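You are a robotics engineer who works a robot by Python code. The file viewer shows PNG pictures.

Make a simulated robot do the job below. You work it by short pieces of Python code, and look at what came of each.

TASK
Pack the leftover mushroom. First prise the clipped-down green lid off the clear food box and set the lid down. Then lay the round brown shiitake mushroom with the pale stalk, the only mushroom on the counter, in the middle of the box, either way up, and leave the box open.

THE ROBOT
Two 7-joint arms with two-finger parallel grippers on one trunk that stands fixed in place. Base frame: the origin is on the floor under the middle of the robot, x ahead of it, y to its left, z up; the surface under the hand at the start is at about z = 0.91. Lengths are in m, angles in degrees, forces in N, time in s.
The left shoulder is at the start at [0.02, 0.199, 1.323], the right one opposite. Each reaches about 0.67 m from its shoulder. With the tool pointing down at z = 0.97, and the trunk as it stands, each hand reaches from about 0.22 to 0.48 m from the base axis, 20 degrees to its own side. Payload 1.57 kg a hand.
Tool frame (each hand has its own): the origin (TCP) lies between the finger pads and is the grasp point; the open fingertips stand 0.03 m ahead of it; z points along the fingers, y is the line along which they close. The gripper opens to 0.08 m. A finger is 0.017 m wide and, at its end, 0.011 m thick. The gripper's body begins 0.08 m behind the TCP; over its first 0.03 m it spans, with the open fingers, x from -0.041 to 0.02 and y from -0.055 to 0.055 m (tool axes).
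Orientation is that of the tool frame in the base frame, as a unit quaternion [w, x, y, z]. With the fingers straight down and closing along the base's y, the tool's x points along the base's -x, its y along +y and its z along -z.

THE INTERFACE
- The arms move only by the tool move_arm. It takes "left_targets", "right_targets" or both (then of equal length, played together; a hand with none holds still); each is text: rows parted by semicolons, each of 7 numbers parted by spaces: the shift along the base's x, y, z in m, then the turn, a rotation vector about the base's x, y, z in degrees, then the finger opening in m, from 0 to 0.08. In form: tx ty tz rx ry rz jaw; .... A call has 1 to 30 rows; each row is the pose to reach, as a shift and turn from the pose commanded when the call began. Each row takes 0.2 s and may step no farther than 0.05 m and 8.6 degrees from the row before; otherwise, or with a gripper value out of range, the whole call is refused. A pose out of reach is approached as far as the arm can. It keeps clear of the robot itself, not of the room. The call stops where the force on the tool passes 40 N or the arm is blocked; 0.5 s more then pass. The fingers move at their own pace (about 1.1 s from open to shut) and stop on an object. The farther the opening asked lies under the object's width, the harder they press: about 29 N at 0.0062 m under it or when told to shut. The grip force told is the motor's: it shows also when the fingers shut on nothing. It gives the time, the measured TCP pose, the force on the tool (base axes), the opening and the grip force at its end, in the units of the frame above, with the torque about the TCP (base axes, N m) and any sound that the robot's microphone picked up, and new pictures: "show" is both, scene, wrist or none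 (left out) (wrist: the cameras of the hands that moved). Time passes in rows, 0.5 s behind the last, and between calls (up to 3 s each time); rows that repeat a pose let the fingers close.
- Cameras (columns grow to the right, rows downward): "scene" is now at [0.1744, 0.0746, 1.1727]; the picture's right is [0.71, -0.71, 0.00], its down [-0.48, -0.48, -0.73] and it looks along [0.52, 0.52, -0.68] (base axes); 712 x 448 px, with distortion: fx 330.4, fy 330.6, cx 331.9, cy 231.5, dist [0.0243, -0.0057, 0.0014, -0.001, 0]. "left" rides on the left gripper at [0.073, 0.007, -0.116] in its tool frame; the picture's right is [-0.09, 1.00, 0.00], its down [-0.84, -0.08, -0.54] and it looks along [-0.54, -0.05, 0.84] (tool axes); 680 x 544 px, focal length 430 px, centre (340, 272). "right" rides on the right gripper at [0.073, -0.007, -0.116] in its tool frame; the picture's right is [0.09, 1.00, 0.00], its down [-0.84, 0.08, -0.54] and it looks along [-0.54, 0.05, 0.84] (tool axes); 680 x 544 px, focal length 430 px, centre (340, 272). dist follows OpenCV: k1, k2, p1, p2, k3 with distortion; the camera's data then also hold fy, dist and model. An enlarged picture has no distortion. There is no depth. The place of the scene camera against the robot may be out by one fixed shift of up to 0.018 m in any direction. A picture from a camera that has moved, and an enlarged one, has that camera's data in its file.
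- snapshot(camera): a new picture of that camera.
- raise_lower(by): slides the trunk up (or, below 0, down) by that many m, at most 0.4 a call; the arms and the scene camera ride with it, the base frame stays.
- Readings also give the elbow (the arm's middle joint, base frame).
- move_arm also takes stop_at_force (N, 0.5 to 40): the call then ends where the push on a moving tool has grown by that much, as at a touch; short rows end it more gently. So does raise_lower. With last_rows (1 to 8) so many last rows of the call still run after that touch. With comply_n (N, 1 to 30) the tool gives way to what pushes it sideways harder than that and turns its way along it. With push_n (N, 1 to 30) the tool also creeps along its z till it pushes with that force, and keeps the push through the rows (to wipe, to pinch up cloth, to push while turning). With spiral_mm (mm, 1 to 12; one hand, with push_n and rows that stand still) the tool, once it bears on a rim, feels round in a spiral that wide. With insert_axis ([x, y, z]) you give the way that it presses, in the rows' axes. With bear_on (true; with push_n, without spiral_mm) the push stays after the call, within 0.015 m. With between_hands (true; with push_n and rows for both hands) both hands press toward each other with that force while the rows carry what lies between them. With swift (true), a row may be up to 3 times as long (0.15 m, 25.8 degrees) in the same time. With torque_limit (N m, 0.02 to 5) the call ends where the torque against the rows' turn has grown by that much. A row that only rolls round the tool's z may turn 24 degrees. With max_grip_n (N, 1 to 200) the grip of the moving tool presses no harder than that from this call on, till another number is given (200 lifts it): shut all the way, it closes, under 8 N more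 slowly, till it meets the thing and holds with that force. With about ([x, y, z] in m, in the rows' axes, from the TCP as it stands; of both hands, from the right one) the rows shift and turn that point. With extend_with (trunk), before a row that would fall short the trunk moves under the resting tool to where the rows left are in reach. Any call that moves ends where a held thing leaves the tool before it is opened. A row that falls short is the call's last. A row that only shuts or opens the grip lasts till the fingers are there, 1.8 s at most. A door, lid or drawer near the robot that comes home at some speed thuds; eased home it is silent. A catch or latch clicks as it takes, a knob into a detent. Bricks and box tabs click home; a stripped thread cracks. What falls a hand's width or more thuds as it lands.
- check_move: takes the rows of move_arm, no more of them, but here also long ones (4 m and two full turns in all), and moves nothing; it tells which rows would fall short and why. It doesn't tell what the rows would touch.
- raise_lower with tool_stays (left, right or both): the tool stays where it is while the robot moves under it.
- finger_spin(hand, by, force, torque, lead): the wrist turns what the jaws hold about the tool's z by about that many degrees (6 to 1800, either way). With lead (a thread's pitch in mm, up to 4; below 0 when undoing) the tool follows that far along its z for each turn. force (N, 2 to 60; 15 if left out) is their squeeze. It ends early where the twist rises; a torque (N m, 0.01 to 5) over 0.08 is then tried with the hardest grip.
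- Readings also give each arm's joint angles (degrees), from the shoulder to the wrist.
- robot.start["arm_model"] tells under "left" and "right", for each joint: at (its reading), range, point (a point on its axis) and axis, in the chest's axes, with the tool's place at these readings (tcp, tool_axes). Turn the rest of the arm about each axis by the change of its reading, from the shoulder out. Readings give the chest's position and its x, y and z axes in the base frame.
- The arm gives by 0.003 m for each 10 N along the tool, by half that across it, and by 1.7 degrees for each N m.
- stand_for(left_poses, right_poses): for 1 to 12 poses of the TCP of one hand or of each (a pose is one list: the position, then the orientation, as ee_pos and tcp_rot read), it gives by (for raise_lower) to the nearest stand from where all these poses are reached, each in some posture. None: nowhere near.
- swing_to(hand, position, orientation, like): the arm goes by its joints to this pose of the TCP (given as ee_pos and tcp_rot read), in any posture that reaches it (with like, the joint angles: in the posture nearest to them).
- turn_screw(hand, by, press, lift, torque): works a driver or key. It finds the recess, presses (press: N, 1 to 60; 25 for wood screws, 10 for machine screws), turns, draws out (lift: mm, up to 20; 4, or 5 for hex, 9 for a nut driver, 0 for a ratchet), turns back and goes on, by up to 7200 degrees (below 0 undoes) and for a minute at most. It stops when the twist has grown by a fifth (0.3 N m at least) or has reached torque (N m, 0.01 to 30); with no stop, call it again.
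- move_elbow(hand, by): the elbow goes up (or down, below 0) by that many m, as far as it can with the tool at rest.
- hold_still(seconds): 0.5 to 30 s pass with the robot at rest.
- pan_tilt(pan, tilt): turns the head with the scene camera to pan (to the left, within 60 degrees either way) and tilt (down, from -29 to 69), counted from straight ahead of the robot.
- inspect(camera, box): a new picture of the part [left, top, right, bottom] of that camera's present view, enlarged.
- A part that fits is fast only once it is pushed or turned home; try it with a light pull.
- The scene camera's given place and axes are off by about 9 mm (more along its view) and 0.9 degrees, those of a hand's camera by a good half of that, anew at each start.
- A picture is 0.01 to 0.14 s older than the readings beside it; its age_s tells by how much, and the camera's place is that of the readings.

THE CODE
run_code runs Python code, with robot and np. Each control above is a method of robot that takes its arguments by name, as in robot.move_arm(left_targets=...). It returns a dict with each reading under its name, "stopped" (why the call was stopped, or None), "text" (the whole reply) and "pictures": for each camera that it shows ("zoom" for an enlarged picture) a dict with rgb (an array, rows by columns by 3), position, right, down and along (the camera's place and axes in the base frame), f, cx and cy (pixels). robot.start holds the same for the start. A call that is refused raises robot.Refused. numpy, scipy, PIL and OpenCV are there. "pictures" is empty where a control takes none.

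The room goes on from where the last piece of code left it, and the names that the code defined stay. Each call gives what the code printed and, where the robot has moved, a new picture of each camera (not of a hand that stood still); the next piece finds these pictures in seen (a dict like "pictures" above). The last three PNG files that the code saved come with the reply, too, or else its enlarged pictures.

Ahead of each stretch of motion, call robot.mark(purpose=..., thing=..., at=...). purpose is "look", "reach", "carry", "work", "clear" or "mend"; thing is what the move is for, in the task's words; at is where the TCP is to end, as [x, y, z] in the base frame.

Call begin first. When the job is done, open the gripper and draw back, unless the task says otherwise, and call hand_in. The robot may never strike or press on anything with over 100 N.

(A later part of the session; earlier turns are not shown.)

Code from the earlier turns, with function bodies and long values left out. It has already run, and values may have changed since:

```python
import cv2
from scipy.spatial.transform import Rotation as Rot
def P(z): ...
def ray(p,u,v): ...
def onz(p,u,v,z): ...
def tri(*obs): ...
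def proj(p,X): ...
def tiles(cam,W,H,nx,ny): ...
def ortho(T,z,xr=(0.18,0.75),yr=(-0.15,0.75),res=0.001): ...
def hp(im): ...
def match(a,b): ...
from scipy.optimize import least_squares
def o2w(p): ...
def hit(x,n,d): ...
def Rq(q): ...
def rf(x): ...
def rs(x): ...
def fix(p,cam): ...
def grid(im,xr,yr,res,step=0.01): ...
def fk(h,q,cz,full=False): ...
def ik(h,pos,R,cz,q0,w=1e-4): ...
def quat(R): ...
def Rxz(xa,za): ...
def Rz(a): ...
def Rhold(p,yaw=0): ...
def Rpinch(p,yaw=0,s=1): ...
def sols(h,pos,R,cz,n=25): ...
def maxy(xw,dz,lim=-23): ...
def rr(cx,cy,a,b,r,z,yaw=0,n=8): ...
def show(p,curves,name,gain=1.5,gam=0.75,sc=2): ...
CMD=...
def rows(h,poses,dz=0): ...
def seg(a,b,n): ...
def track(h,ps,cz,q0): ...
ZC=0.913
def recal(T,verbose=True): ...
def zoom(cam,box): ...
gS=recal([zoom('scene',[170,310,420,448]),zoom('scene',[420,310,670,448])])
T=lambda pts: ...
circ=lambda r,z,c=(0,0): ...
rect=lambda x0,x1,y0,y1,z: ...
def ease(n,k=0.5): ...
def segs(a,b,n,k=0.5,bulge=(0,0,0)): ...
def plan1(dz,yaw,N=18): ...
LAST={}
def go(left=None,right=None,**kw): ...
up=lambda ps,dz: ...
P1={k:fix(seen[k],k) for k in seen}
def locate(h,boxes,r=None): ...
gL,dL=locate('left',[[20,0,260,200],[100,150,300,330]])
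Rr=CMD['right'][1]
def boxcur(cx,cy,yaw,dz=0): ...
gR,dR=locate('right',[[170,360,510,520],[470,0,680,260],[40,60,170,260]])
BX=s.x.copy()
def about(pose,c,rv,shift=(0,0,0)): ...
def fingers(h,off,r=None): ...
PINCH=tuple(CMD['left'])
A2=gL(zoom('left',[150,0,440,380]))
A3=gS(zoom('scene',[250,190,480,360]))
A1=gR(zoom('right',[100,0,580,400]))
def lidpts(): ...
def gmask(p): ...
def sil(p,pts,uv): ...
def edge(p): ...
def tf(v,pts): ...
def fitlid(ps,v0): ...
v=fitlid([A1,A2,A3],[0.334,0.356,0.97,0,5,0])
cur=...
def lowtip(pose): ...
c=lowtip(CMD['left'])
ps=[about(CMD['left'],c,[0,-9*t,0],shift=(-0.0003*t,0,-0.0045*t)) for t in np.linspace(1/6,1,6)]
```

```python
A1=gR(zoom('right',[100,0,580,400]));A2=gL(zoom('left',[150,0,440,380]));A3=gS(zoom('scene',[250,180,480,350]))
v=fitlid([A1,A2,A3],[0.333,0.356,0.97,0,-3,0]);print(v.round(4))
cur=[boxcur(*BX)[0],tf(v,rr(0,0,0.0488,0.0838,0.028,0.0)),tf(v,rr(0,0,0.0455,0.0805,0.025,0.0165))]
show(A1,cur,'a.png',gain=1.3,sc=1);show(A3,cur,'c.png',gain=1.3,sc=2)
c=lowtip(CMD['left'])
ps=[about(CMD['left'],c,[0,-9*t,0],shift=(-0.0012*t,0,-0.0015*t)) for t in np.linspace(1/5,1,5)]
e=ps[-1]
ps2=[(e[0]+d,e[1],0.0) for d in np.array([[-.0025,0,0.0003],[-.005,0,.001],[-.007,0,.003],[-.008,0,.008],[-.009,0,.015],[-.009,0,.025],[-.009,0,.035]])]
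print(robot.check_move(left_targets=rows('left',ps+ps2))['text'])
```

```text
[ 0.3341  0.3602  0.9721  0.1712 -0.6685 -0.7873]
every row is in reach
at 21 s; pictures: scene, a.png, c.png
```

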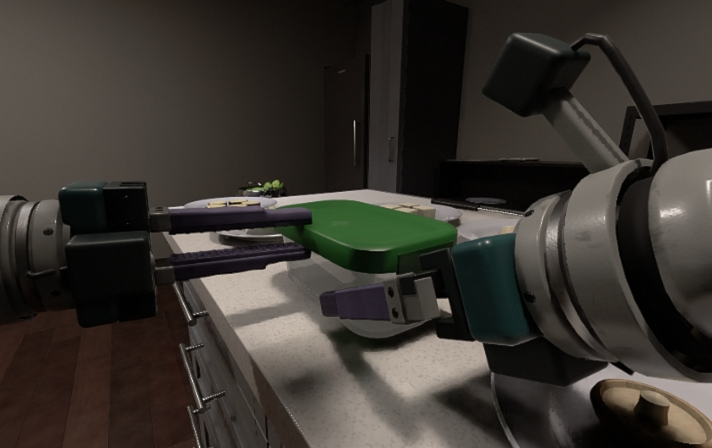

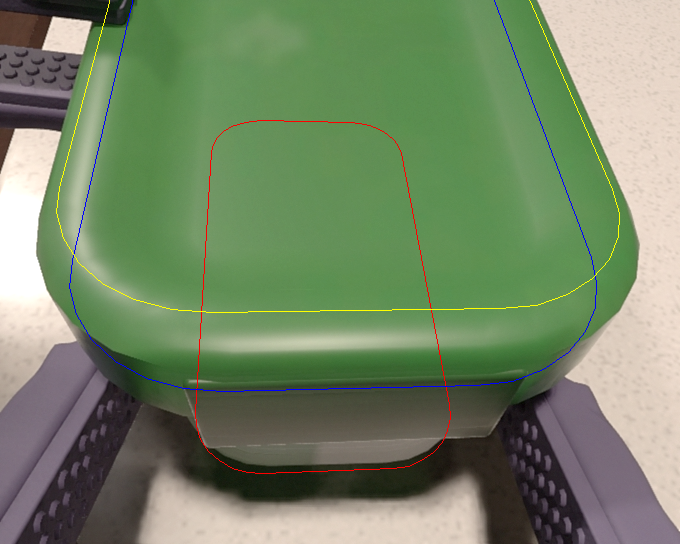

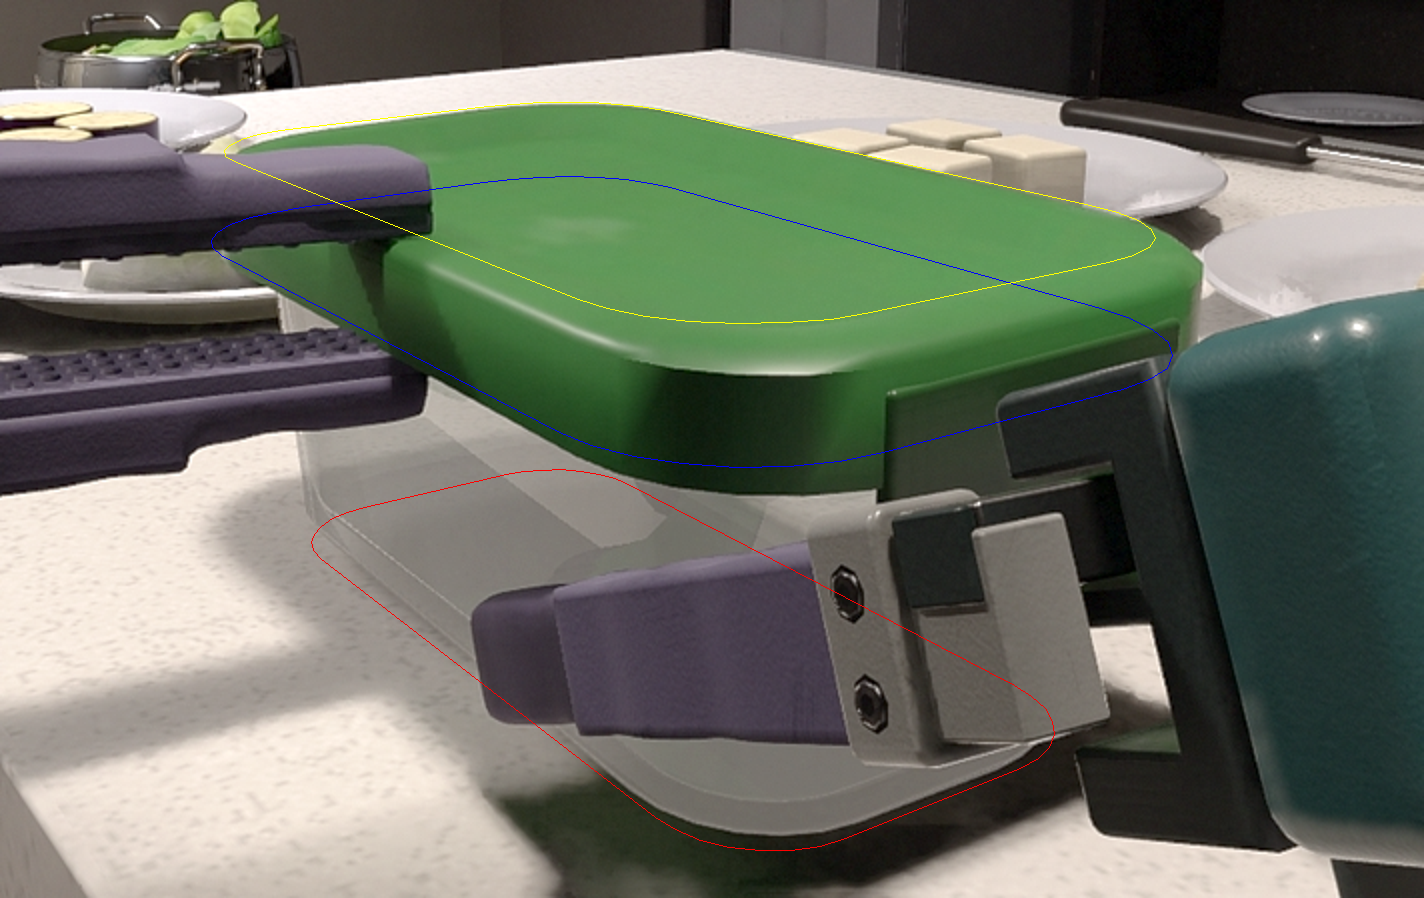

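```python
robot.mark(purpose='work',thing='green lid',at=ps2[-1][0].tolist())
r=go(left=ps+ps2,stop_at_force=10)
```

```text
time: 23.6
left_ee_pos: [0.2547, 0.3612, 0.9769]
left_tcp_rot: [0.545, 0.495, 0.444, 0.51]
left_ft_force: [0.7, -0.8, -1.6]
left_torque: [-0.01, 0.01, -0.01]
left_grip_width: 0.0162
left_finger_force: 29.3
left_joint angles: [-21.8, -8.5, 64.8, 123.7, 106.3, -63.5, -166.7]
left_elbow: [-0.0593, 0.1886, 0.9154]
right_ee_pos: [0.329, 0.2946, 0.9419]
right_tcp_rot: [-0.368, 0.628, 0.564, 0.391]
right_ft_force: [-1.0, 1.4, 0.9]
right_torque: [-0.01, 0.07, 0.04]
right_grip_width: 0.0775
right_finger_force: 29.1
right_joint angles: [60.4, -20.3, -75.1, 52.0, -96.2, 31.1, -33.4]
right_elbow: [0.2096, -0.0945, 1.0426]
left joints allow a turn about the tool's z of: [0.0, -360.0]
trunk travel left (down, up): [-0.518, 0.722]
chest position: [-0.0005, -0.0005, 1.1437]
chest axes: [[1.0, 0.0, -0.0001], [0.0, 1.0, 0.0], [0.0001, 0.0, 1.0]]
head pan, tilt: [57.0, 14.0]
stopped in row 11 (left hand): the force on the tool changed by as much as was asked; the commanded pose now lies on the row's line, as far along as the tool got
stopped stopped in row 11 (left hand): the force on the tool changed by as much as was asked; the commanded pose now lies on the row's line, as far along as the tool got
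left cmd [0.2547 0.3612 0.9769] rot err [0. 0. 0.]
right cmd [0.332  0.2958 0.9386] rot err [1.03 1.11 0.61]
at 24 s; pictures: scene, right, left
```

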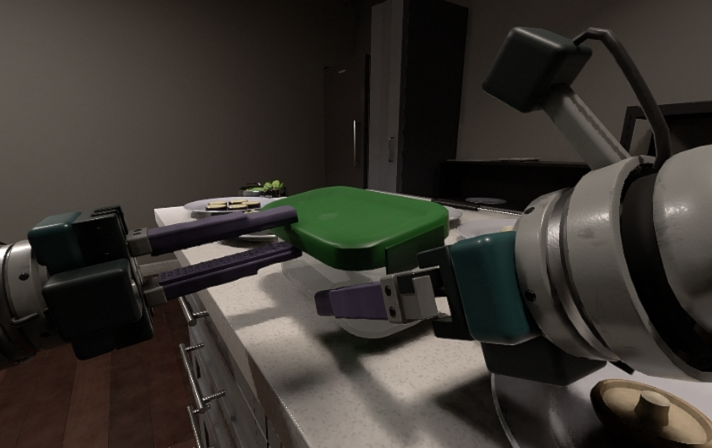

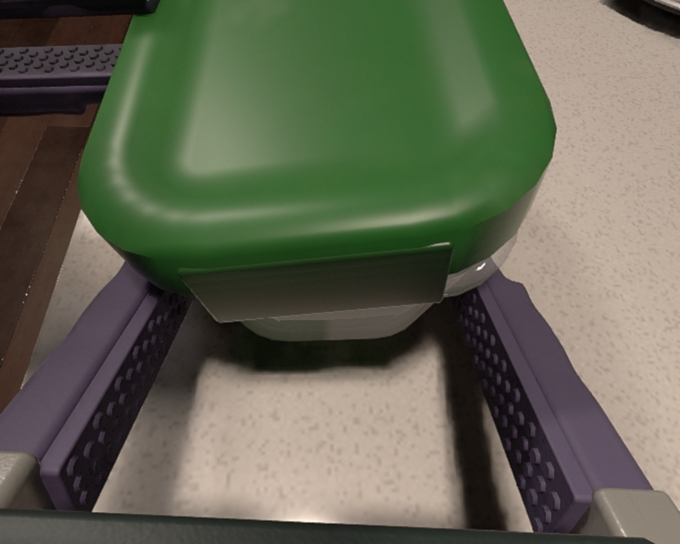

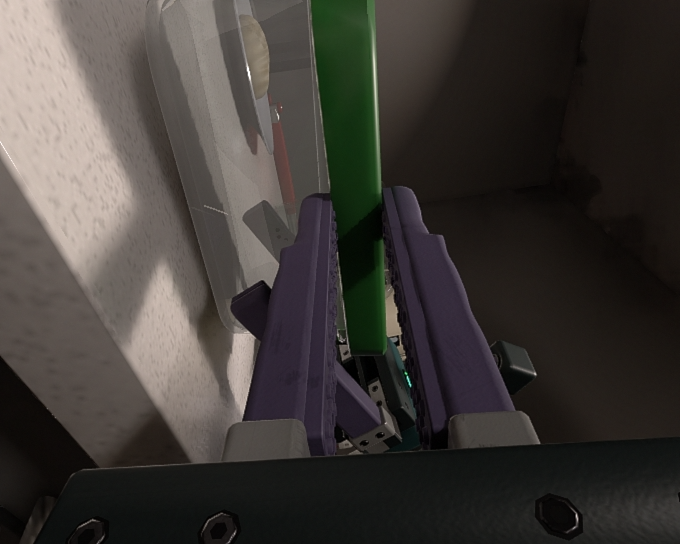

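```python
A1=gR(zoom('right',[60,0,600,400]));A2=gL(zoom('left',[230,100,410,380]));A3=gS(zoom('scene',[240,175,460,345]))
show(A1,[],'a.png',gain=1.3,sc=2);show(A2,[],'b.png',gain=1.5,sc=2);show(A3,[boxcur(*BX)[0]],'c.png',gain=1.3,sc=2)
```

```text
at 24 s; pictures: a.png, b.png, c.png
```

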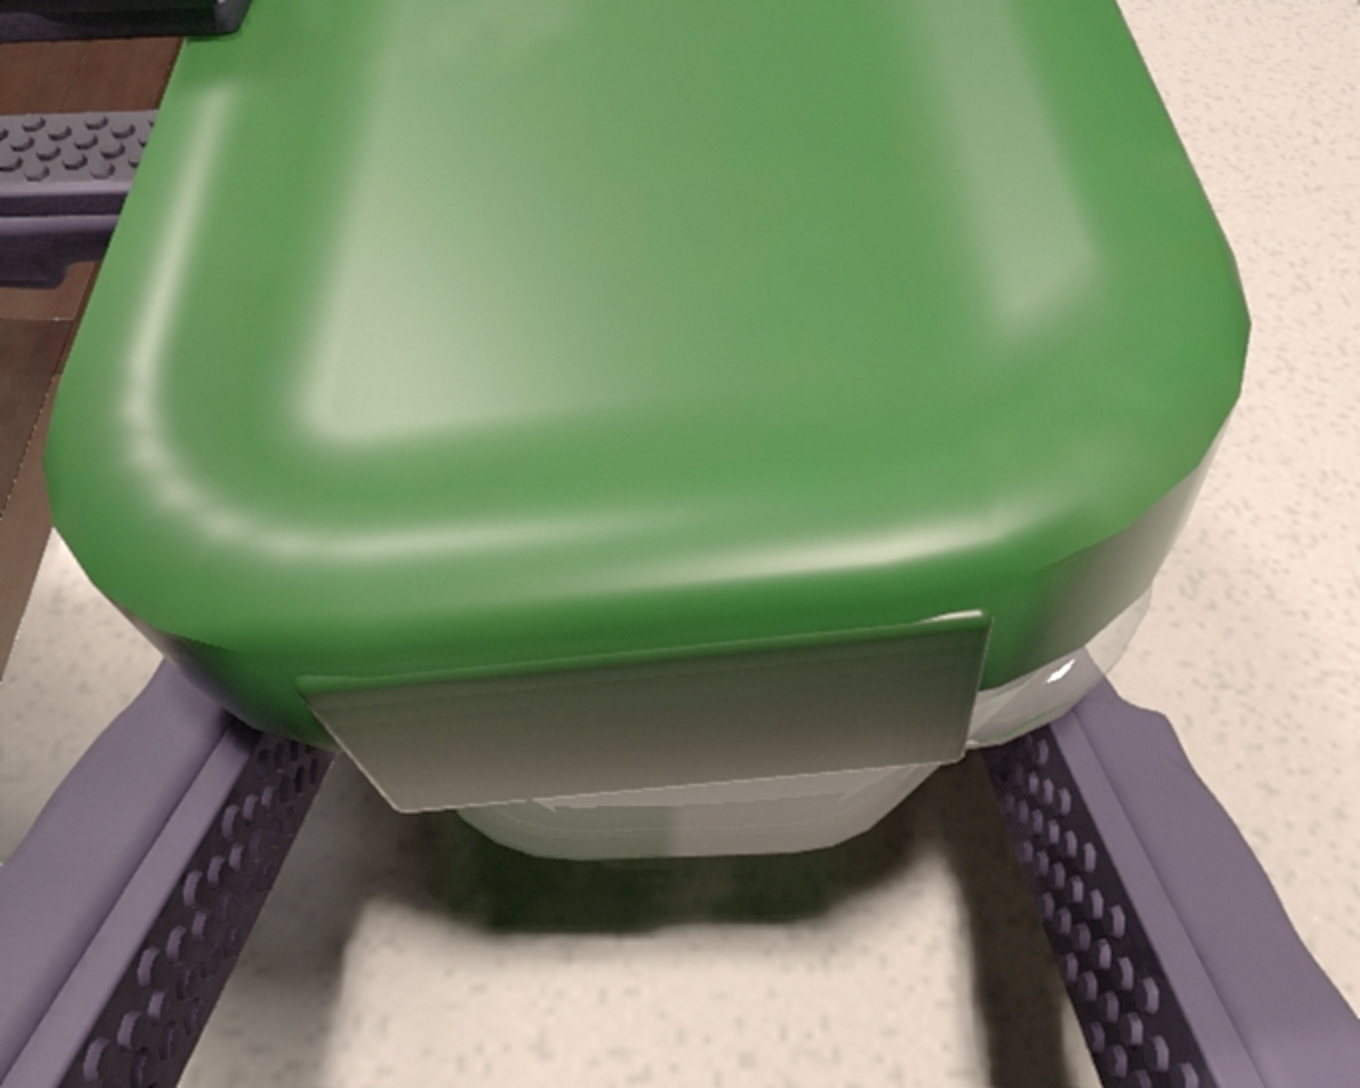

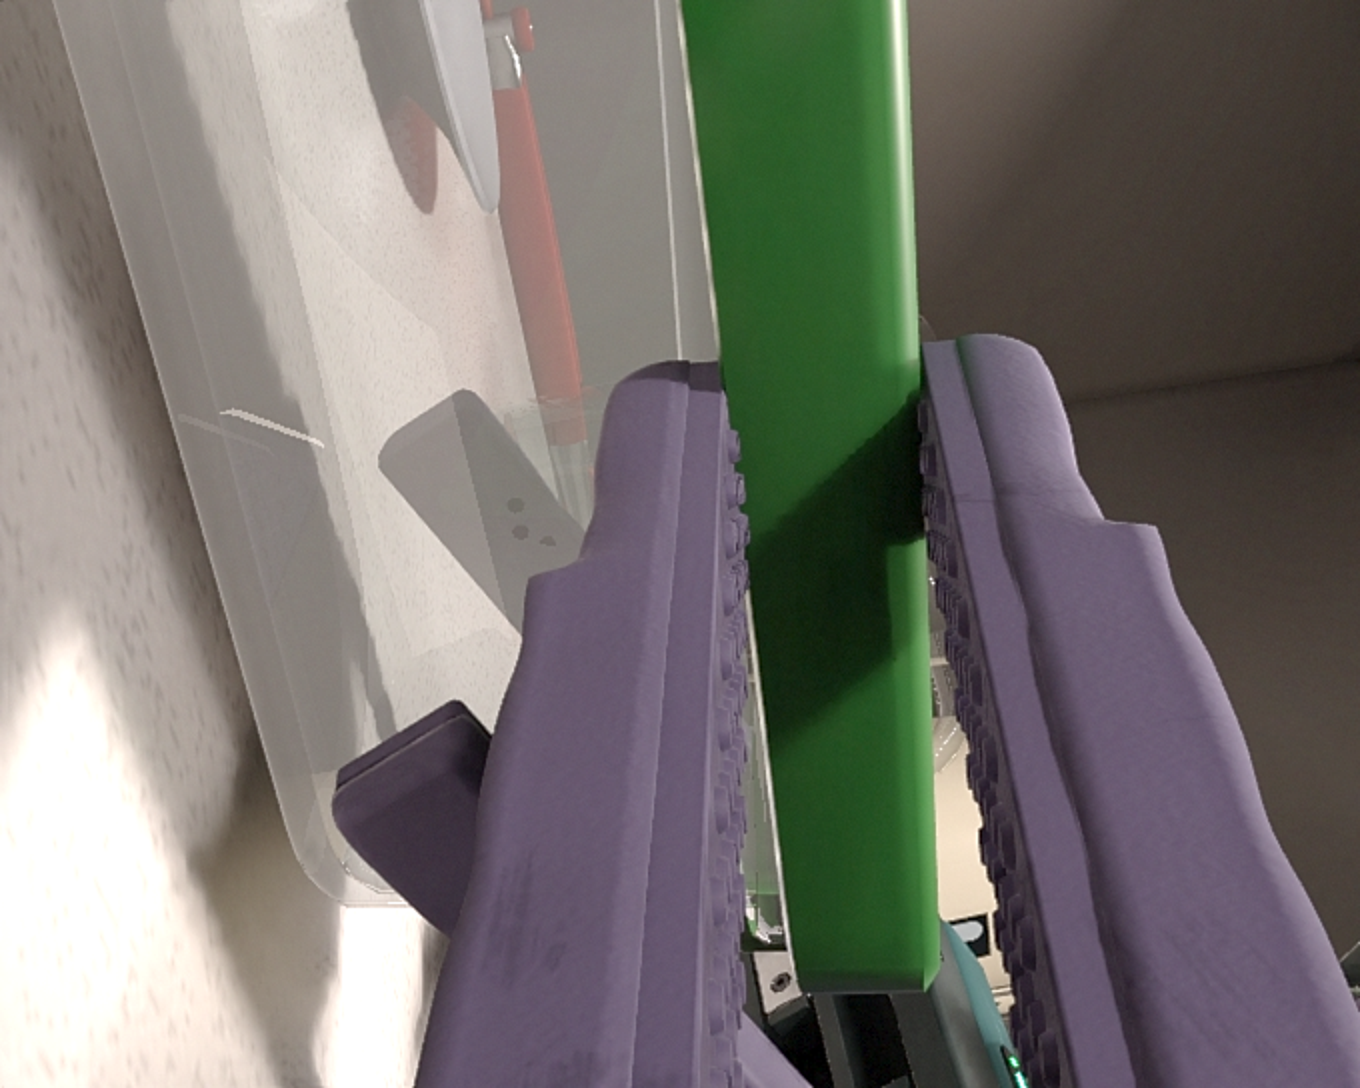

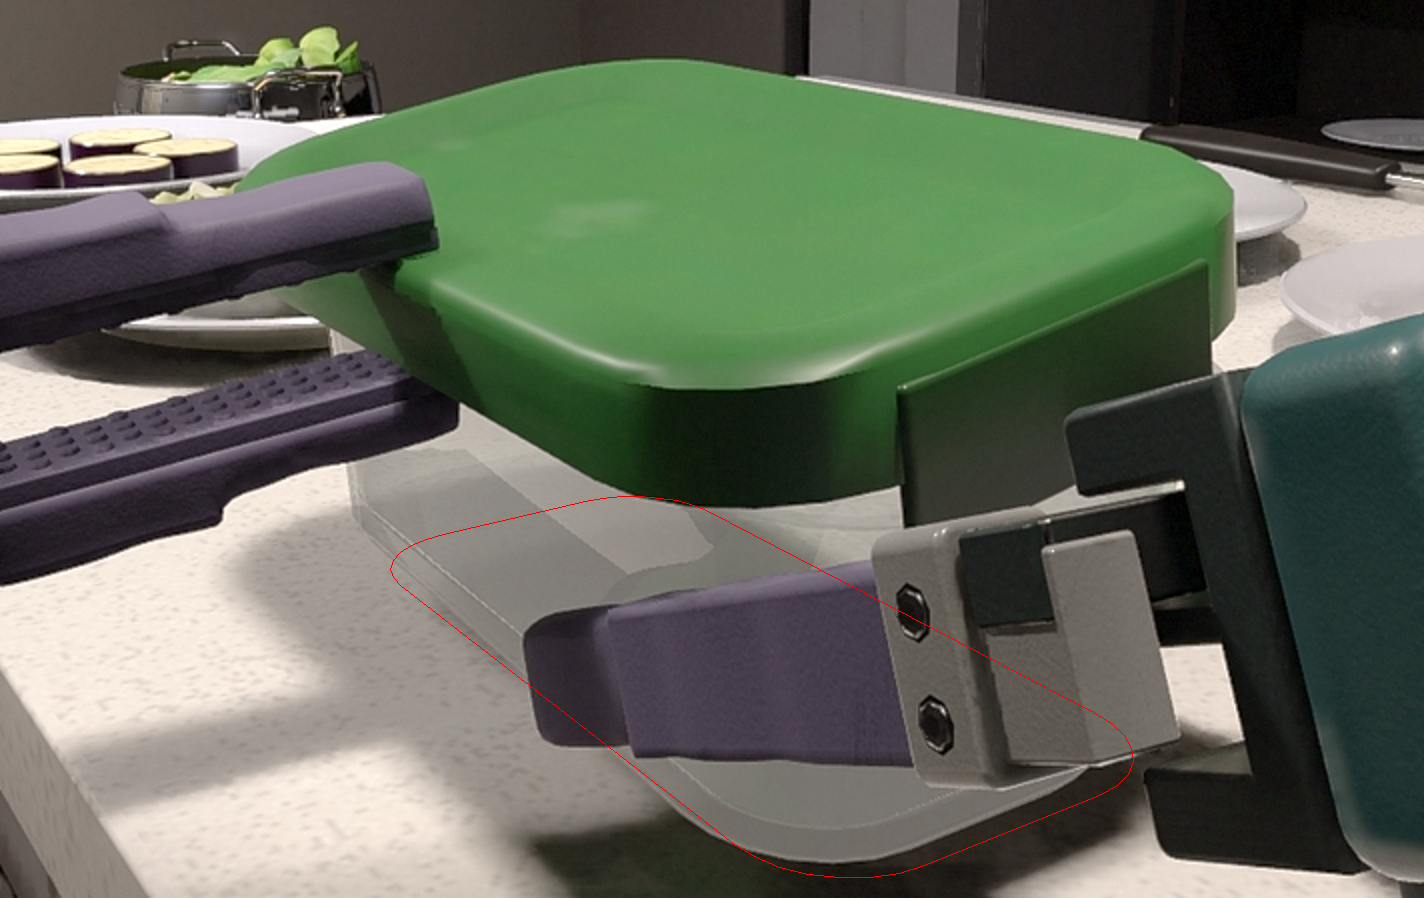

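```python
e=tuple(CMD['left'])
ps=[(e[0]+d,e[1],0.0) for d in np.array([[-.002,0,-.002],[-.005,0,-.0028],[-.009,0,-.0025],[-.012,0,-.001],[-.013,0,.003],[-.013,0,.008],[-.013,0,.013],[-.013,0,.018],[-.012,0,.023]])]
c=robot.check_move(left_targets=rows('left',ps));print(c['text'])
if 'every row' in c['text']:
    robot.mark(purpose='mend',thing='green lid',at=ps[-1][0].tolist())
    r=go(left=ps,stop_at_force=6)
```

```text
every row is in reach
time: 25.9
left_ee_pos: [0.2414, 0.3628, 1.0014]
left_tcp_rot: [0.546, 0.492, 0.445, 0.511]
left_ft_force: [-0.3, -0.8, -0.1]
left_torque: [-0.02, 0.04, 0.02]
left_grip_width: 0.0161
left_finger_force: 28.7
left_joint angles: [-24.1, -7.4, 67.8, 128.6, 107.9, -62.9, -160.8]
left_elbow: [-0.0683, 0.1906, 0.9159]
right_ee_pos: [0.3295, 0.2944, 0.942]
right_tcp_rot: [-0.367, 0.628, 0.564, 0.392]
right_ft_force: [1.0, 0.0, -0.1]
right_torque: [-0.02, -0.06, 0.03]
right_grip_width: 0.0775
right_finger_force: 29.0
right_joint angles: [60.5, -20.3, -75.1, 52.0, -96.4, 31.0, -33.2]
right_elbow: [0.2096, -0.0945, 1.0426]
left joints allow a turn about the tool's z of: [10.0, -360.0]
trunk travel left (down, up): [-0.518, 0.722]
chest position: [-0.0005, -0.0006, 1.1437]
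chest axes: [[1.0, 0.0, -0.0001], [0.0, 1.0, -0.0001], [0.0001, 0.0001, 1.0]]
head pan, tilt: [57.0, 14.0]
stopped None
left cmd [0.2427 0.3612 0.9999] rot err [-0.25 -0.22  0.21]
right cmd [0.332  0.2958 0.9386] rot err [1.02 0.98 0.53]
at 26 s; pictures: scene, left
```

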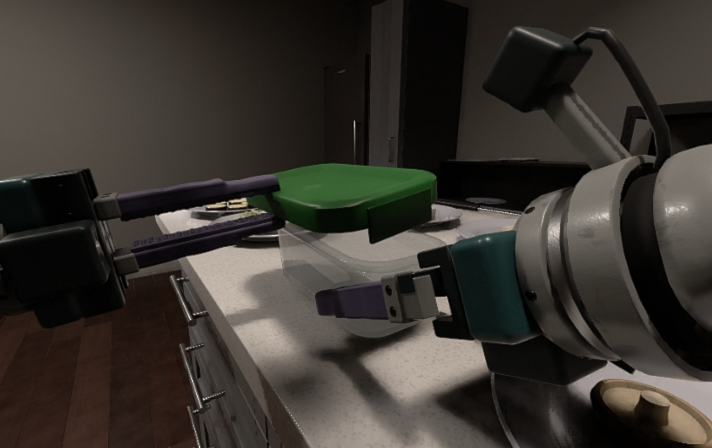

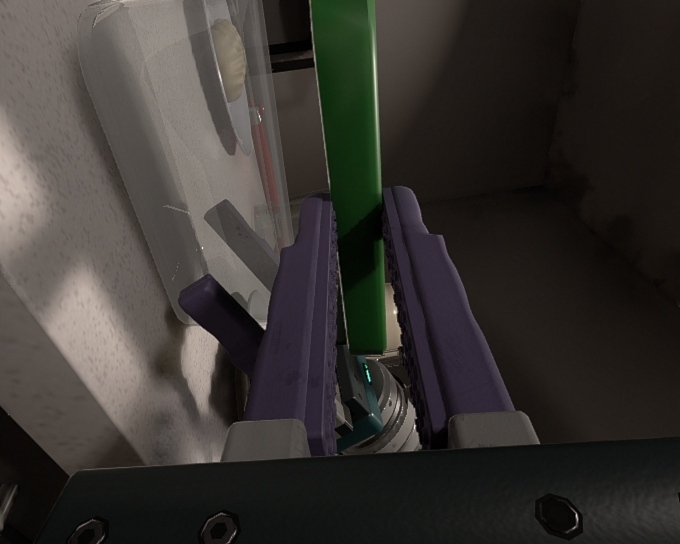

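```python
A1=gR(zoom('right',[0,0,680,400]));A2=gL(zoom('left',[200,0,440,380]));A3=gS(zoom('scene',[230,150,460,345]))
# offsets only (no turn about the camera), as the hands have moved
v=fitlid([A1,A2,A3],[0.313,0.357,1.006,0,-10,0]);print(v.round(4))
cur=[tf(v,rr(0,0,0.0488,0.0838,0.028,0.0)),tf(v,rr(0,0,0.0455,0.0805,0.025,0.0165))]
show(A3,cur,'a.png',gain=1.3,sc=1)
r=LAST['r'];Rn=Rq(r['left_tcp_rot']);pn=np.array(r['left_ee_pos'])+dL
LID_t=Rn.inv().apply(v[:3]-pn);LID_R=Rn.inv()*Rot.from_rotvec(v[3:],degrees=True);print(LID_t)
A4=gS(zoom('scene',[0,150,300,340]))
show(A4,[Rn.apply(rect(-.018,.018,-.04,.04,z))+pn for z in (-.083,-.118)],'b.png',gain=2.5,gam=.6,sc=1)
Rd=Rpinch(13,-14,1);tipd=np.array([0.414,0.460,0.941]);pd=tipd-Rd.apply([0,0,.03])
def lidw(p,R,pts): return R.apply(LID_R.apply(pts)+LID_t)+p
tabs=np.array([[sx*.0246,sy*.0845,-.0095] for sx in (-1,1) for sy in (-1,1)])
print('tabs',lidw(pd,Rd,tabs).round(4),'skirt z',lidw(pd,Rd,rr(0,0,0.0488,0.0838,0.028,0.0))[:,2].min(),lidw(pd,Rd,rr(0,0,0.0488,0.0838,0.028,0.0))[:,2].max())
print('body low',(Rd.apply([0,-.04,-.082])+pd).round(4),'finger low',(Rd.apply([0,-.008-.012,.028])+pd).round(4))
PR1=recal([P1['right']])(P1['right'])
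hand=np.array([[.0085,0,.03],[.0085,0,-.08],[.02,0,-.08],[.02,0,-.12],[.036,0,-.14],[.06,0,-.125],[.08,0,-.112],[.1,0,-.14],[.036,0,-.16],[-.036,0,-.16],[-.041,0,-.08],[-.0085,0,-.08],[-.0085,0,.03]])
show(PR1,[lidw(pd,Rd,rr(0,0,0.0488,0.085,0.028,0.0)),Rd.apply(hand)+pd,rr(0.330,0.342,0.046,0.081,0.026,0.977)],'c.png',gain=1,gam=1)
```

```text
[ 0.3125  0.3585  1.0058  0.46   -8.4948 -1.3312]
[ 0.00312087 -0.00558504  0.07006793]
tabs [[0.4102 0.3757 0.921 ]
 [0.4416 0.5418 0.9232]
 [0.4576 0.3669 0.9113]
 [0.489  0.533  0.9135]] skirt z 0.916179541811006 0.9369100159688288
body low [0.2994 0.4886 0.9272] finger low [0.4077 0.4616 0.922 ]
recal 1196 [-4.3  0.7 -1.5] [-0.13 -0.06 -0.01] 0.21
at 26 s; pictures: a.png, b.png, c.png
```

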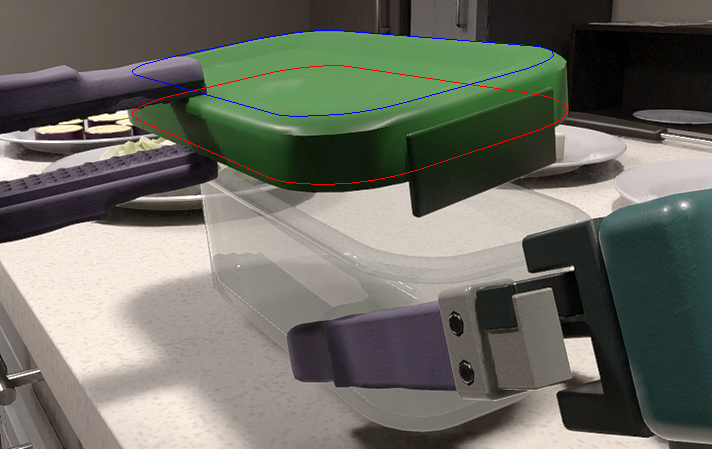

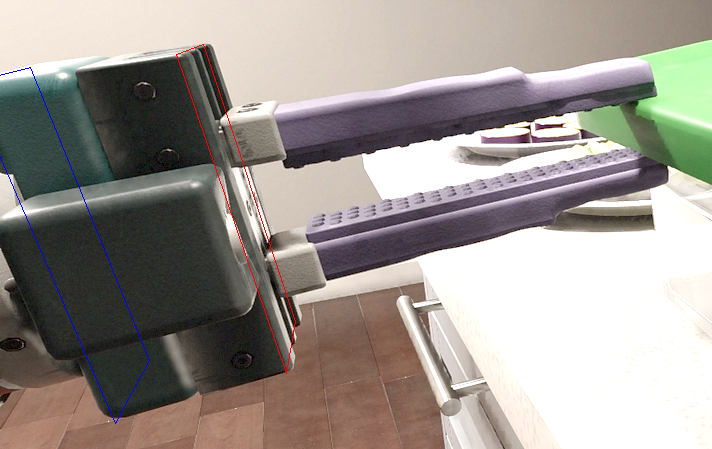

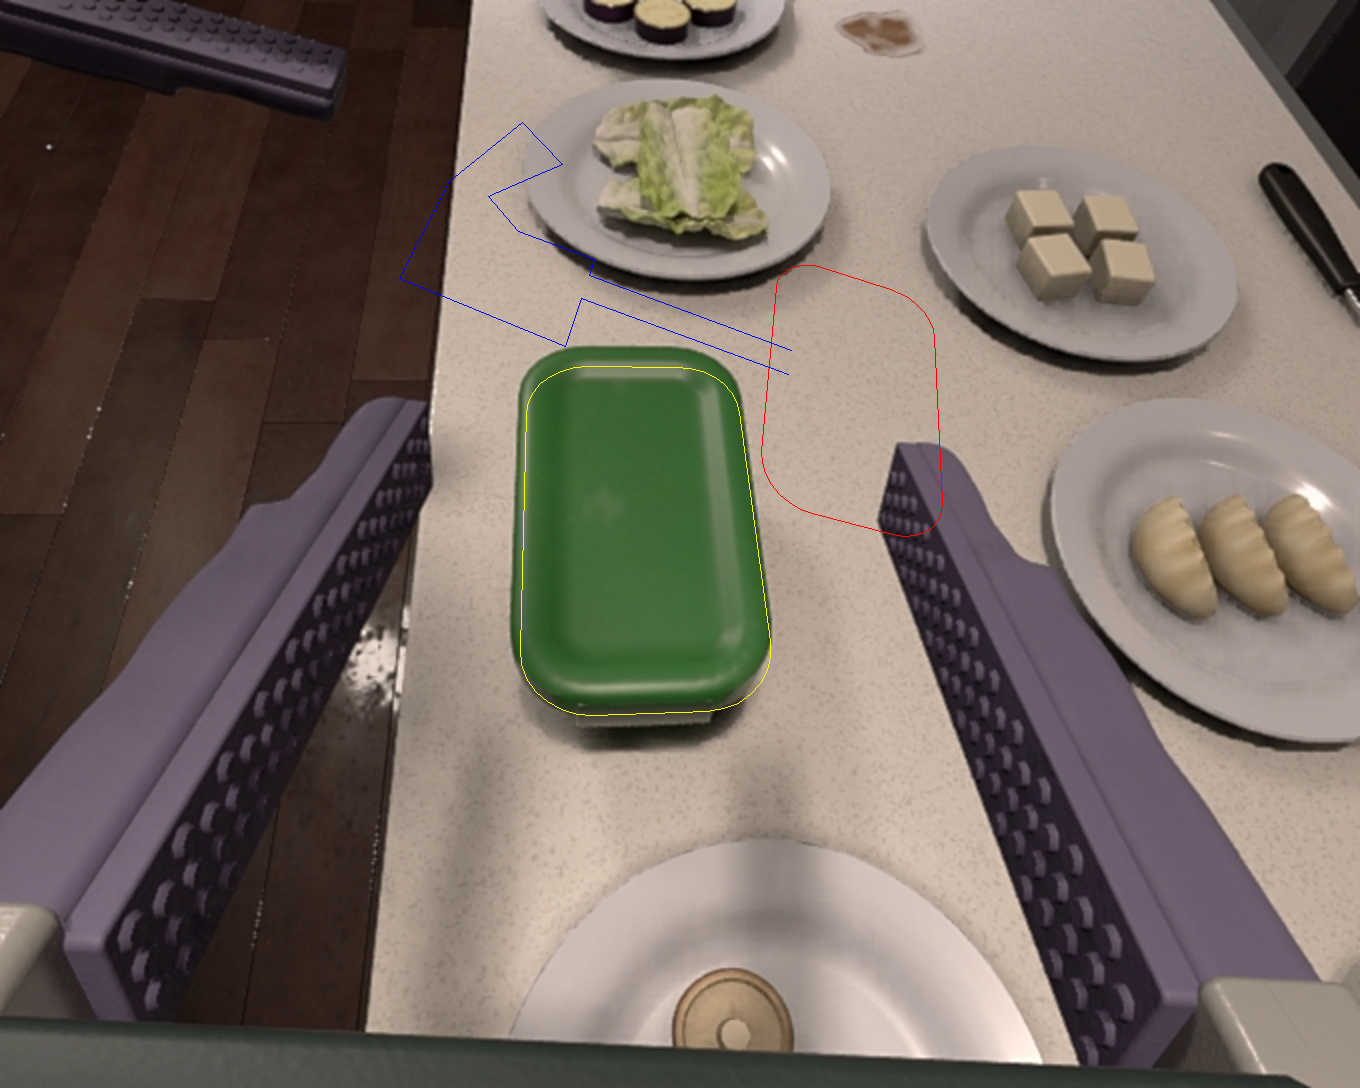

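```python
from scipy.interpolate import PchipInterpolator
def spline(wp,n,k=0.5,ts=None):
    p=np.array([w[0] for w in wp],float);R0_=wp[0][1]
    rv=np.array([(w[1]*R0_.inv()).as_rotvec() for w in wp]);j=np.array([w[2] for w in wp])
    if ts is None:
        d=np.linalg.norm(np.diff(p,axis=0),axis=1)+0.1*np.linalg.norm(np.diff(rv,axis=0),axis=1);ts=np.r_[0,np.cumsum(d)]/d.sum()
    f=PchipInterpolator(ts,np.c_[p,rv,j])
    return [(a[:3],Rot.from_rotvec(a[3:6])*R0_,float(np.clip(a[6],0,.08))) for a in f(np.clip(ease(n,k),0,ts[-1]))]
def blk(x0,x1,y0,y1,z0,z1,s=0.004):
    g=np.meshgrid(*[np.linspace(a,b,max(2,int((b-a)/s)+1)) for a,b in ((x0,x1),(y0,y1),(z0,z1))]);return np.stack([a.ravel() for a in g],1)
def handpts(w):
    return np.concatenate([blk(-.0085,.0085,w/2,w/2+.012,-.08,.03),blk(-.0085,.0085,-w/2-.012,-w/2,-.08,.03),blk(-.02,.02,-.04,.04,-.12,-.082),blk(-.041,-.02,-.018,.018,-.118,-.082),blk(.058,.1,-.012,.026,-.152,-.112)]+[np.array(circ(.038,z)) for z in np.arange(-.24,-.12,.01)])
def sdbox(pts,c,a=.047,b=.082,r=.026,top=.983):
    q=np.abs(pts[:,:2]-c)-[a-r,b-r];d=np.linalg.norm(np.maximum(q,0),axis=1)+np.minimum(q.max(1),0)-r;h=pts[:,2]-top
    return (np.hypot(np.maximum(d,0),np.maximum(h,0))+np.minimum(np.maximum(d,h),0)).min()
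def clear(pts,bc): return np.array([sdbox(pts,bc),sdbox(pts,[.37,.63],.098,.098,.098,.932),sdbox(pts,[.37,.635],.06,.07,.02,.96),sdbox(pts,[.615,.57],.098,.098,.098,.932),pts[:,2].min()-ZC])
Rd=Rpinch(13,-15,1);tipd=np.array([0.413,0.453,0.9425]);pd=tipd-Rd.apply([0,0,.03])-dL
wp=[tuple(CMD['left']),([0.262,0.380,1.022],Rpinch(1,-7,1),0),([0.33,0.435,1.029],Rpinch(10,-12,1),0),([0.376,0.459,1.012],Rpinch(12.5,-14.5,1),0),(pd+[0,0,.035],Rd,0),(pd+[0,0,.009],Rd,0)]
ps=spline(wp,15,0.6)
g=CMD['right'][0]+[-0.001,-0.012,-0.0015]
pr=segs(tuple(CMD['right']),(g,Rr,0.05),7,0.8);pr+=[pr[-1]]*8
for i,(p,R,j) in enumerate(ps):
    bc=[0.331,0.356-0.012*min(1,i/7)]
    print(p.round(3),(clear(R.apply(handpts(.016))+p+dL,bc)*1000).round(0),(clear(lidw(p+dL,R,np.concatenate([lidpts(),tabs])),bc)*1000).round(0))
c=robot.check_move(left_targets=rows('left',ps),right_targets=rows('right',pr));print(c['text'])
```

```text
[0.246 0.364 1.005] [  8. 184. 197. 299.  35.] [ 12. 114. 129. 207.  81.]
[0.251 0.369 1.013] [ 13. 181. 192. 295.  52.] [ 17. 113. 126. 202.  87.]
[0.257 0.376 1.02 ] [ 18. 175. 184. 288.  68.] [ 22. 110. 121. 195.  92.]
[0.267 0.384 1.023] [ 21. 167. 173. 278.  74.] [ 24. 104. 113. 184.  94.]
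[0.278 0.395 1.025] [ 22. 155. 159. 264.  80.] [ 23.  98. 104. 169.  93.]
[0.293 0.407 1.027] [ 22. 142. 143. 247.  85.] [ 21.  91.  94. 153.  91.]
[0.309 0.42  1.028] [ 23. 130. 126. 229.  89.] [ 22.  85.  84. 135.  89.]
[0.326 0.432 1.029] [ 23. 120. 111. 210.  92.] [ 23.  80.  75. 118.  87.]
[0.344 0.443 1.027] [ 21. 111.  96. 190.  90.] [ 21.  76.  66. 100.  83.]
[0.363 0.453 1.021] [ 26.  94.  80. 168.  84.] [18. 69. 55. 80. 75.]
[0.376 0.459 1.012] [ 30.  80.  68. 152.  75.] [19. 60. 48. 64. 65.]
[0.382 0.462 0.996] [ 25.  65.  52. 140.  59.] [12. 46. 42. 47. 48.]
[0.384 0.462 0.979] [ 20.  53.  35. 135.  42.] [14. 33. 39. 33. 31.]
[0.384 0.462 0.966] [ 18.  48.  23. 133.  29.] [14. 25. 38. 27. 18.]
[0.384 0.462 0.957] [ 17.  40.  14. 131.  19.] [14. 22. 38. 27.  9.]
every row is in reach
at 26 s; pictures: scene
```

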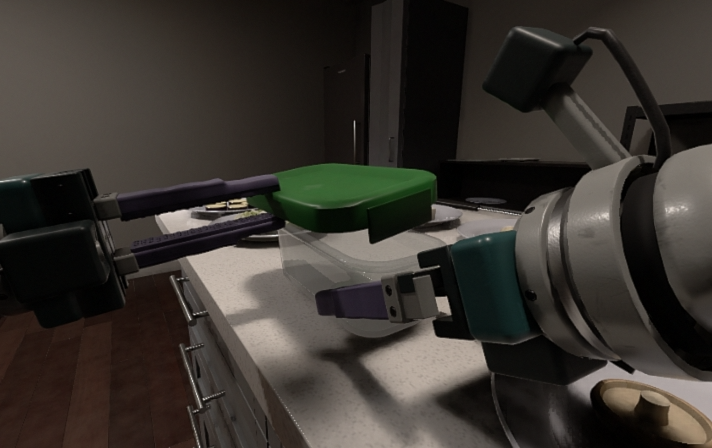

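```python
ps=[(p+np.array([0.003,0.002,0])*min(1,i/10),R,j) for i,(p,R,j) in enumerate(ps)];pd=pd+[0.003,0.002,0]
robot.mark(purpose='carry',thing='green lid',at=pd.tolist())
r=go(left=ps,right=pr)
```

```text
time: 29.3
left_ee_pos: [0.3859, 0.4669, 0.9586]
left_tcp_rot: [0.493, 0.619, 0.479, 0.381]
left_ft_force: [0.2, -0.4, -0.1]
left_torque: [0.0, 0.01, -0.01]
left_grip_width: 0.0161
left_finger_force: 28.9
left_joint angles: [-2.7, 39.7, 43.1, 79.9, 96.8, -61.5, -154.5]
left_elbow: [0.0298, 0.3662, 0.9681]
right_ee_pos: [0.3293, 0.2854, 0.9412]
right_tcp_rot: [-0.367, 0.627, 0.564, 0.392]
right_ft_force: [0.3, 0.1, 0.9]
right_torque: [0.03, -0.03, 0.0]
right_grip_width: 0.078
right_finger_force: 28.6
right_joint angles: [60.2, -16.7, -76.0, 57.2, -98.1, 30.8, -30.0]
right_elbow: [0.2141, -0.1058, 1.0393]
left joints allow a turn about the tool's z of: [10.0, -360.0]
right joints allow a turn about the tool's z of: [130.0, -140.0]
trunk travel left (down, up): [-0.518, 0.722]
chest position: [-0.0004, -0.0005, 1.1437]
chest axes: [[1.0, 0.0, 0.0], [0.0, 1.0, 0.0], [0.0, 0.0, 1.0]]
head pan, tilt: [57.0, 14.0]
stopped None
left cmd [0.3869 0.4642 0.9568] rot err [-0.05 -0.03  0.44]
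right cmd [0.331  0.2838 0.9371] rot err [1.07 0.93 0.59]
at 29 s; pictures: scene, right, left
```

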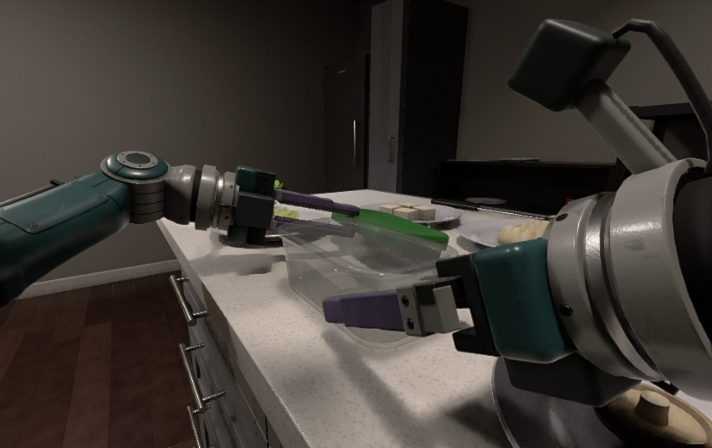

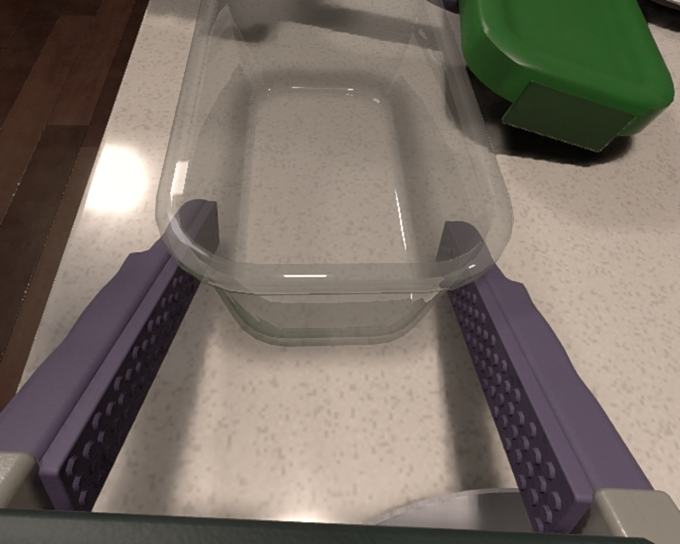

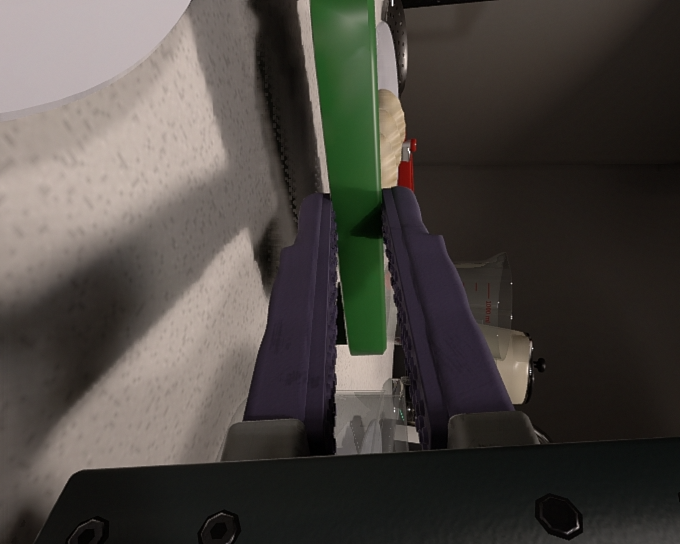

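```python
e=tuple(CMD['left']);ps=[(e[0]+[0,0,-d],e[1],0.0) for d in (0.004,0.0075,0.0095,0.011,0.0125,0.014,0.0155)]
Rr2=Rot.from_rotvec([-1.1,-0.8,0],degrees=True)*Rr
pr=seg(tuple(CMD['right']),(CMD['right'][0]+[0,0,-0.0023],Rr2,0.05),4);pr+=[pr[-1]]*3
robot.mark(purpose='carry',thing='green lid',at=pd.tolist())
r=go(left=ps,right=pr,stop_at_force=2.5)
```

```text
time: 30.4
left_ee_pos: [0.3854, 0.4655, 0.9527]
left_tcp_rot: [0.493, 0.619, 0.479, 0.381]
left_ft_force: [-0.1, 0.4, -0.6]
left_torque: [-0.01, 0.02, 0.01]
left_grip_width: 0.0161
left_finger_force: 29.5
left_joint angles: [-2.8, 39.0, 43.0, 79.7, 96.8, -61.4, -155.3]
left_elbow: [0.0327, 0.3636, 0.9648]
right_ee_pos: [0.329, 0.2852, 0.9415]
right_tcp_rot: [-0.364, 0.627, 0.564, 0.395]
right_ft_force: [-0.6, 0.4, 1.6]
right_torque: [0.1, 0.05, -0.02]
right_grip_width: 0.078
right_finger_force: 28.9
right_joint angles: [60.4, -16.4, -76.5, 58.0, -99.1, 30.4, -28.8]
right_elbow: [0.2179, -0.111, 1.0379]
left joints allow a turn about the tool's z of: [10.0, -360.0]
right joints allow a turn about the tool's z of: [130.0, -140.0]
trunk travel left (down, up): [-0.518, 0.722]
chest position: [-0.0004, -0.0005, 1.1436]
chest axes: [[1.0, 0.0, 0.0], [0.0, 1.0, -0.0001], [0.0, 0.0001, 1.0]]
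head pan, tilt: [57.0, 14.0]
stopped in row 3 (right hand): the force on the tool changed by as much as was asked; the commanded pose now lies on the row's line, as far along as the tool got
stopped stopped in row 3 (right hand): the force on the tool changed by as much as was asked; the commanded pose now lies on the row's line, as far along as the tool got
left cmd [0.3854 0.4655 0.9527] rot err [0. 0. 0.]
right cmd [0.329  0.2852 0.9415] rot err [0. 0. 0.]
at 30 s; pictures: scene, left
```

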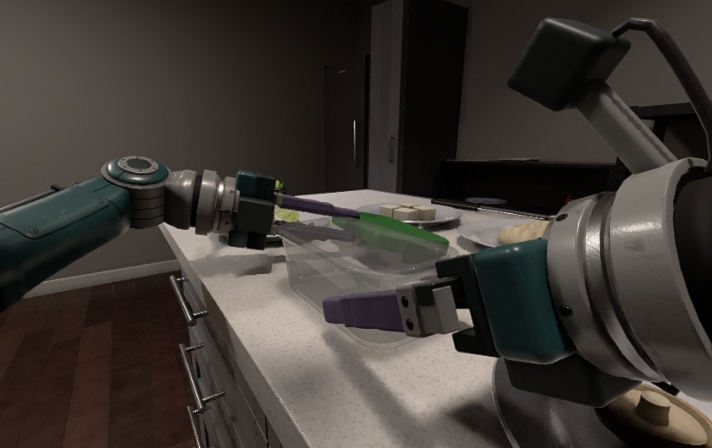

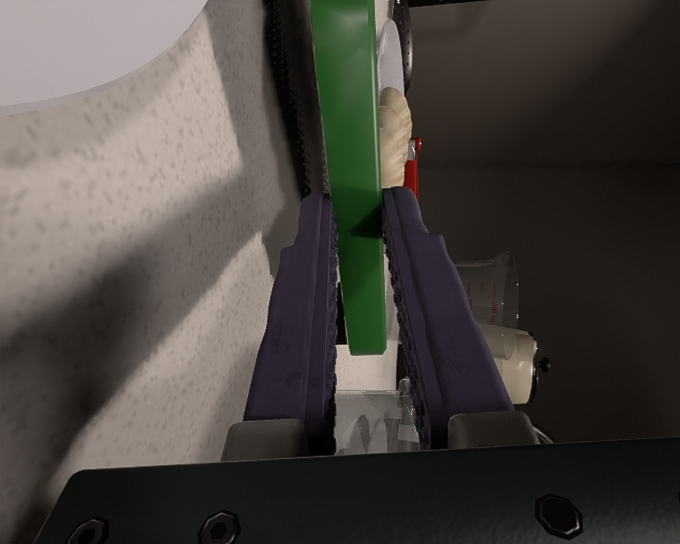

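```python
e=tuple(CMD['left']);ps=[(e[0]+[0,0,-d],e[1],0.0) for d in (0.002,0.004,0.0055,0.007,0.0085)]
robot.mark(purpose='carry',thing='green lid',at=pd.tolist())
r=go(left=ps,stop_at_force=2.5)
gL2,dL2=locate('left',[[0,110,270,330],[0,300,240,470]])
A1=gR(zoom('right',[440,0,680,190]));show(A1,[],'a.png',gain=1.5,sc=1)
A2=gL2(zoom('left',[220,140,420,380]));show(A2,[],'b.png',gain=1.8,sc=1)
Rn=Rq(r['left_tcp_rot']);pn=np.array(r['left_ee_pos'])+dL2
print('tabs',lidw(pn,Rn,tabs).round(4),'body low',(Rn.apply([0,-.04,-.082])+pn).round(4),'finger low',(Rn.apply([0,-.008-.012,.028])+pn).round(4))
```

```text
time: 32.2
left_ee_pos: [0.3856, 0.4628, 0.9472]
left_tcp_rot: [0.497, 0.616, 0.478, 0.381]
left_ft_force: [0.1, -0.3, 0.0]
left_torque: [-0.01, 0.01, 0.03]
left_grip_width: 0.0161
left_finger_force: 29.3
left_joint angles: [-2.5, 38.1, 42.9, 78.7, 97.2, -61.5, -157.0]
left_elbow: [0.0322, 0.3584, 0.9645]
right_ee_pos: [0.329, 0.2853, 0.9416]
right_tcp_rot: [-0.363, 0.628, 0.565, 0.393]
right_ft_force: [0.9, 0.3, 1.1]
right_torque: [0.01, 0.04, -0.01]
right_grip_width: 0.078
right_finger_force: 29.1
right_joint angles: [60.7, -16.5, -76.6, 57.9, -99.3, 30.8, -28.2]
right_elbow: [0.2172, -0.107, 1.0395]
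left joints allow a turn about the tool's z of: [10.0, -360.0]
trunk travel left (down, up): [-0.518, 0.722]
chest position: [-0.0004, -0.0005, 1.1436]
chest axes: [[1.0, 0.0, 0.0], [0.0, 1.0, 0.0], [0.0, 0.0, 1.0]]
head pan, tilt: [57.0, 14.0]
stopped in row 5 (left hand): the force on the tool changed by as much as was asked; the commanded pose now lies on the row's line, as far along as the tool got
stopped stopped in row 5 (left hand): the force on the tool changed by as much as was asked; the commanded pose now lies on the row's line, as far along as the tool got
left cmd [0.3856 0.4628 0.9472] rot err [0. 0. 0.]
right cmd [0.329  0.2852 0.9415] rot err [-0.29  0.08  0.05]
Traceback (most recent call last):
  File "code42", line 5, in <module>
    gL2,dL2=locate('left',[[0,110,270,330],[0,300,240,470]])
            ~~~~~~^^^^^^^^^^^^^^^^^^^^^^^^^^^^^^^^^^^^^^^^^^
  File "code22", line 4, in locate
    T=[zoom(h,b) for b in boxes];g=recal(T)
                                   ~~~~~^^^
  File "code16", line 16, in recal
    _,inl=cv2.findHomography(A,B,cv2.RANSAC,2.0);inl=inl.ravel()>0
          ~~~~~~~~~~~~~~~~~~^^^^^^^^^^^^^^^^^^^^
cv2.error: OpenCV(4.12.0) /io/opencv/modules/calib3d/src/fundam.cpp:390: error: (-28:Unknown error code -28) The input arrays should have at least 4 corresponding point sets to calculate Homography in function 'findHomography'
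at 32 s; pictures: scene, left, 167_zoom.png, 168_zoom.png
```

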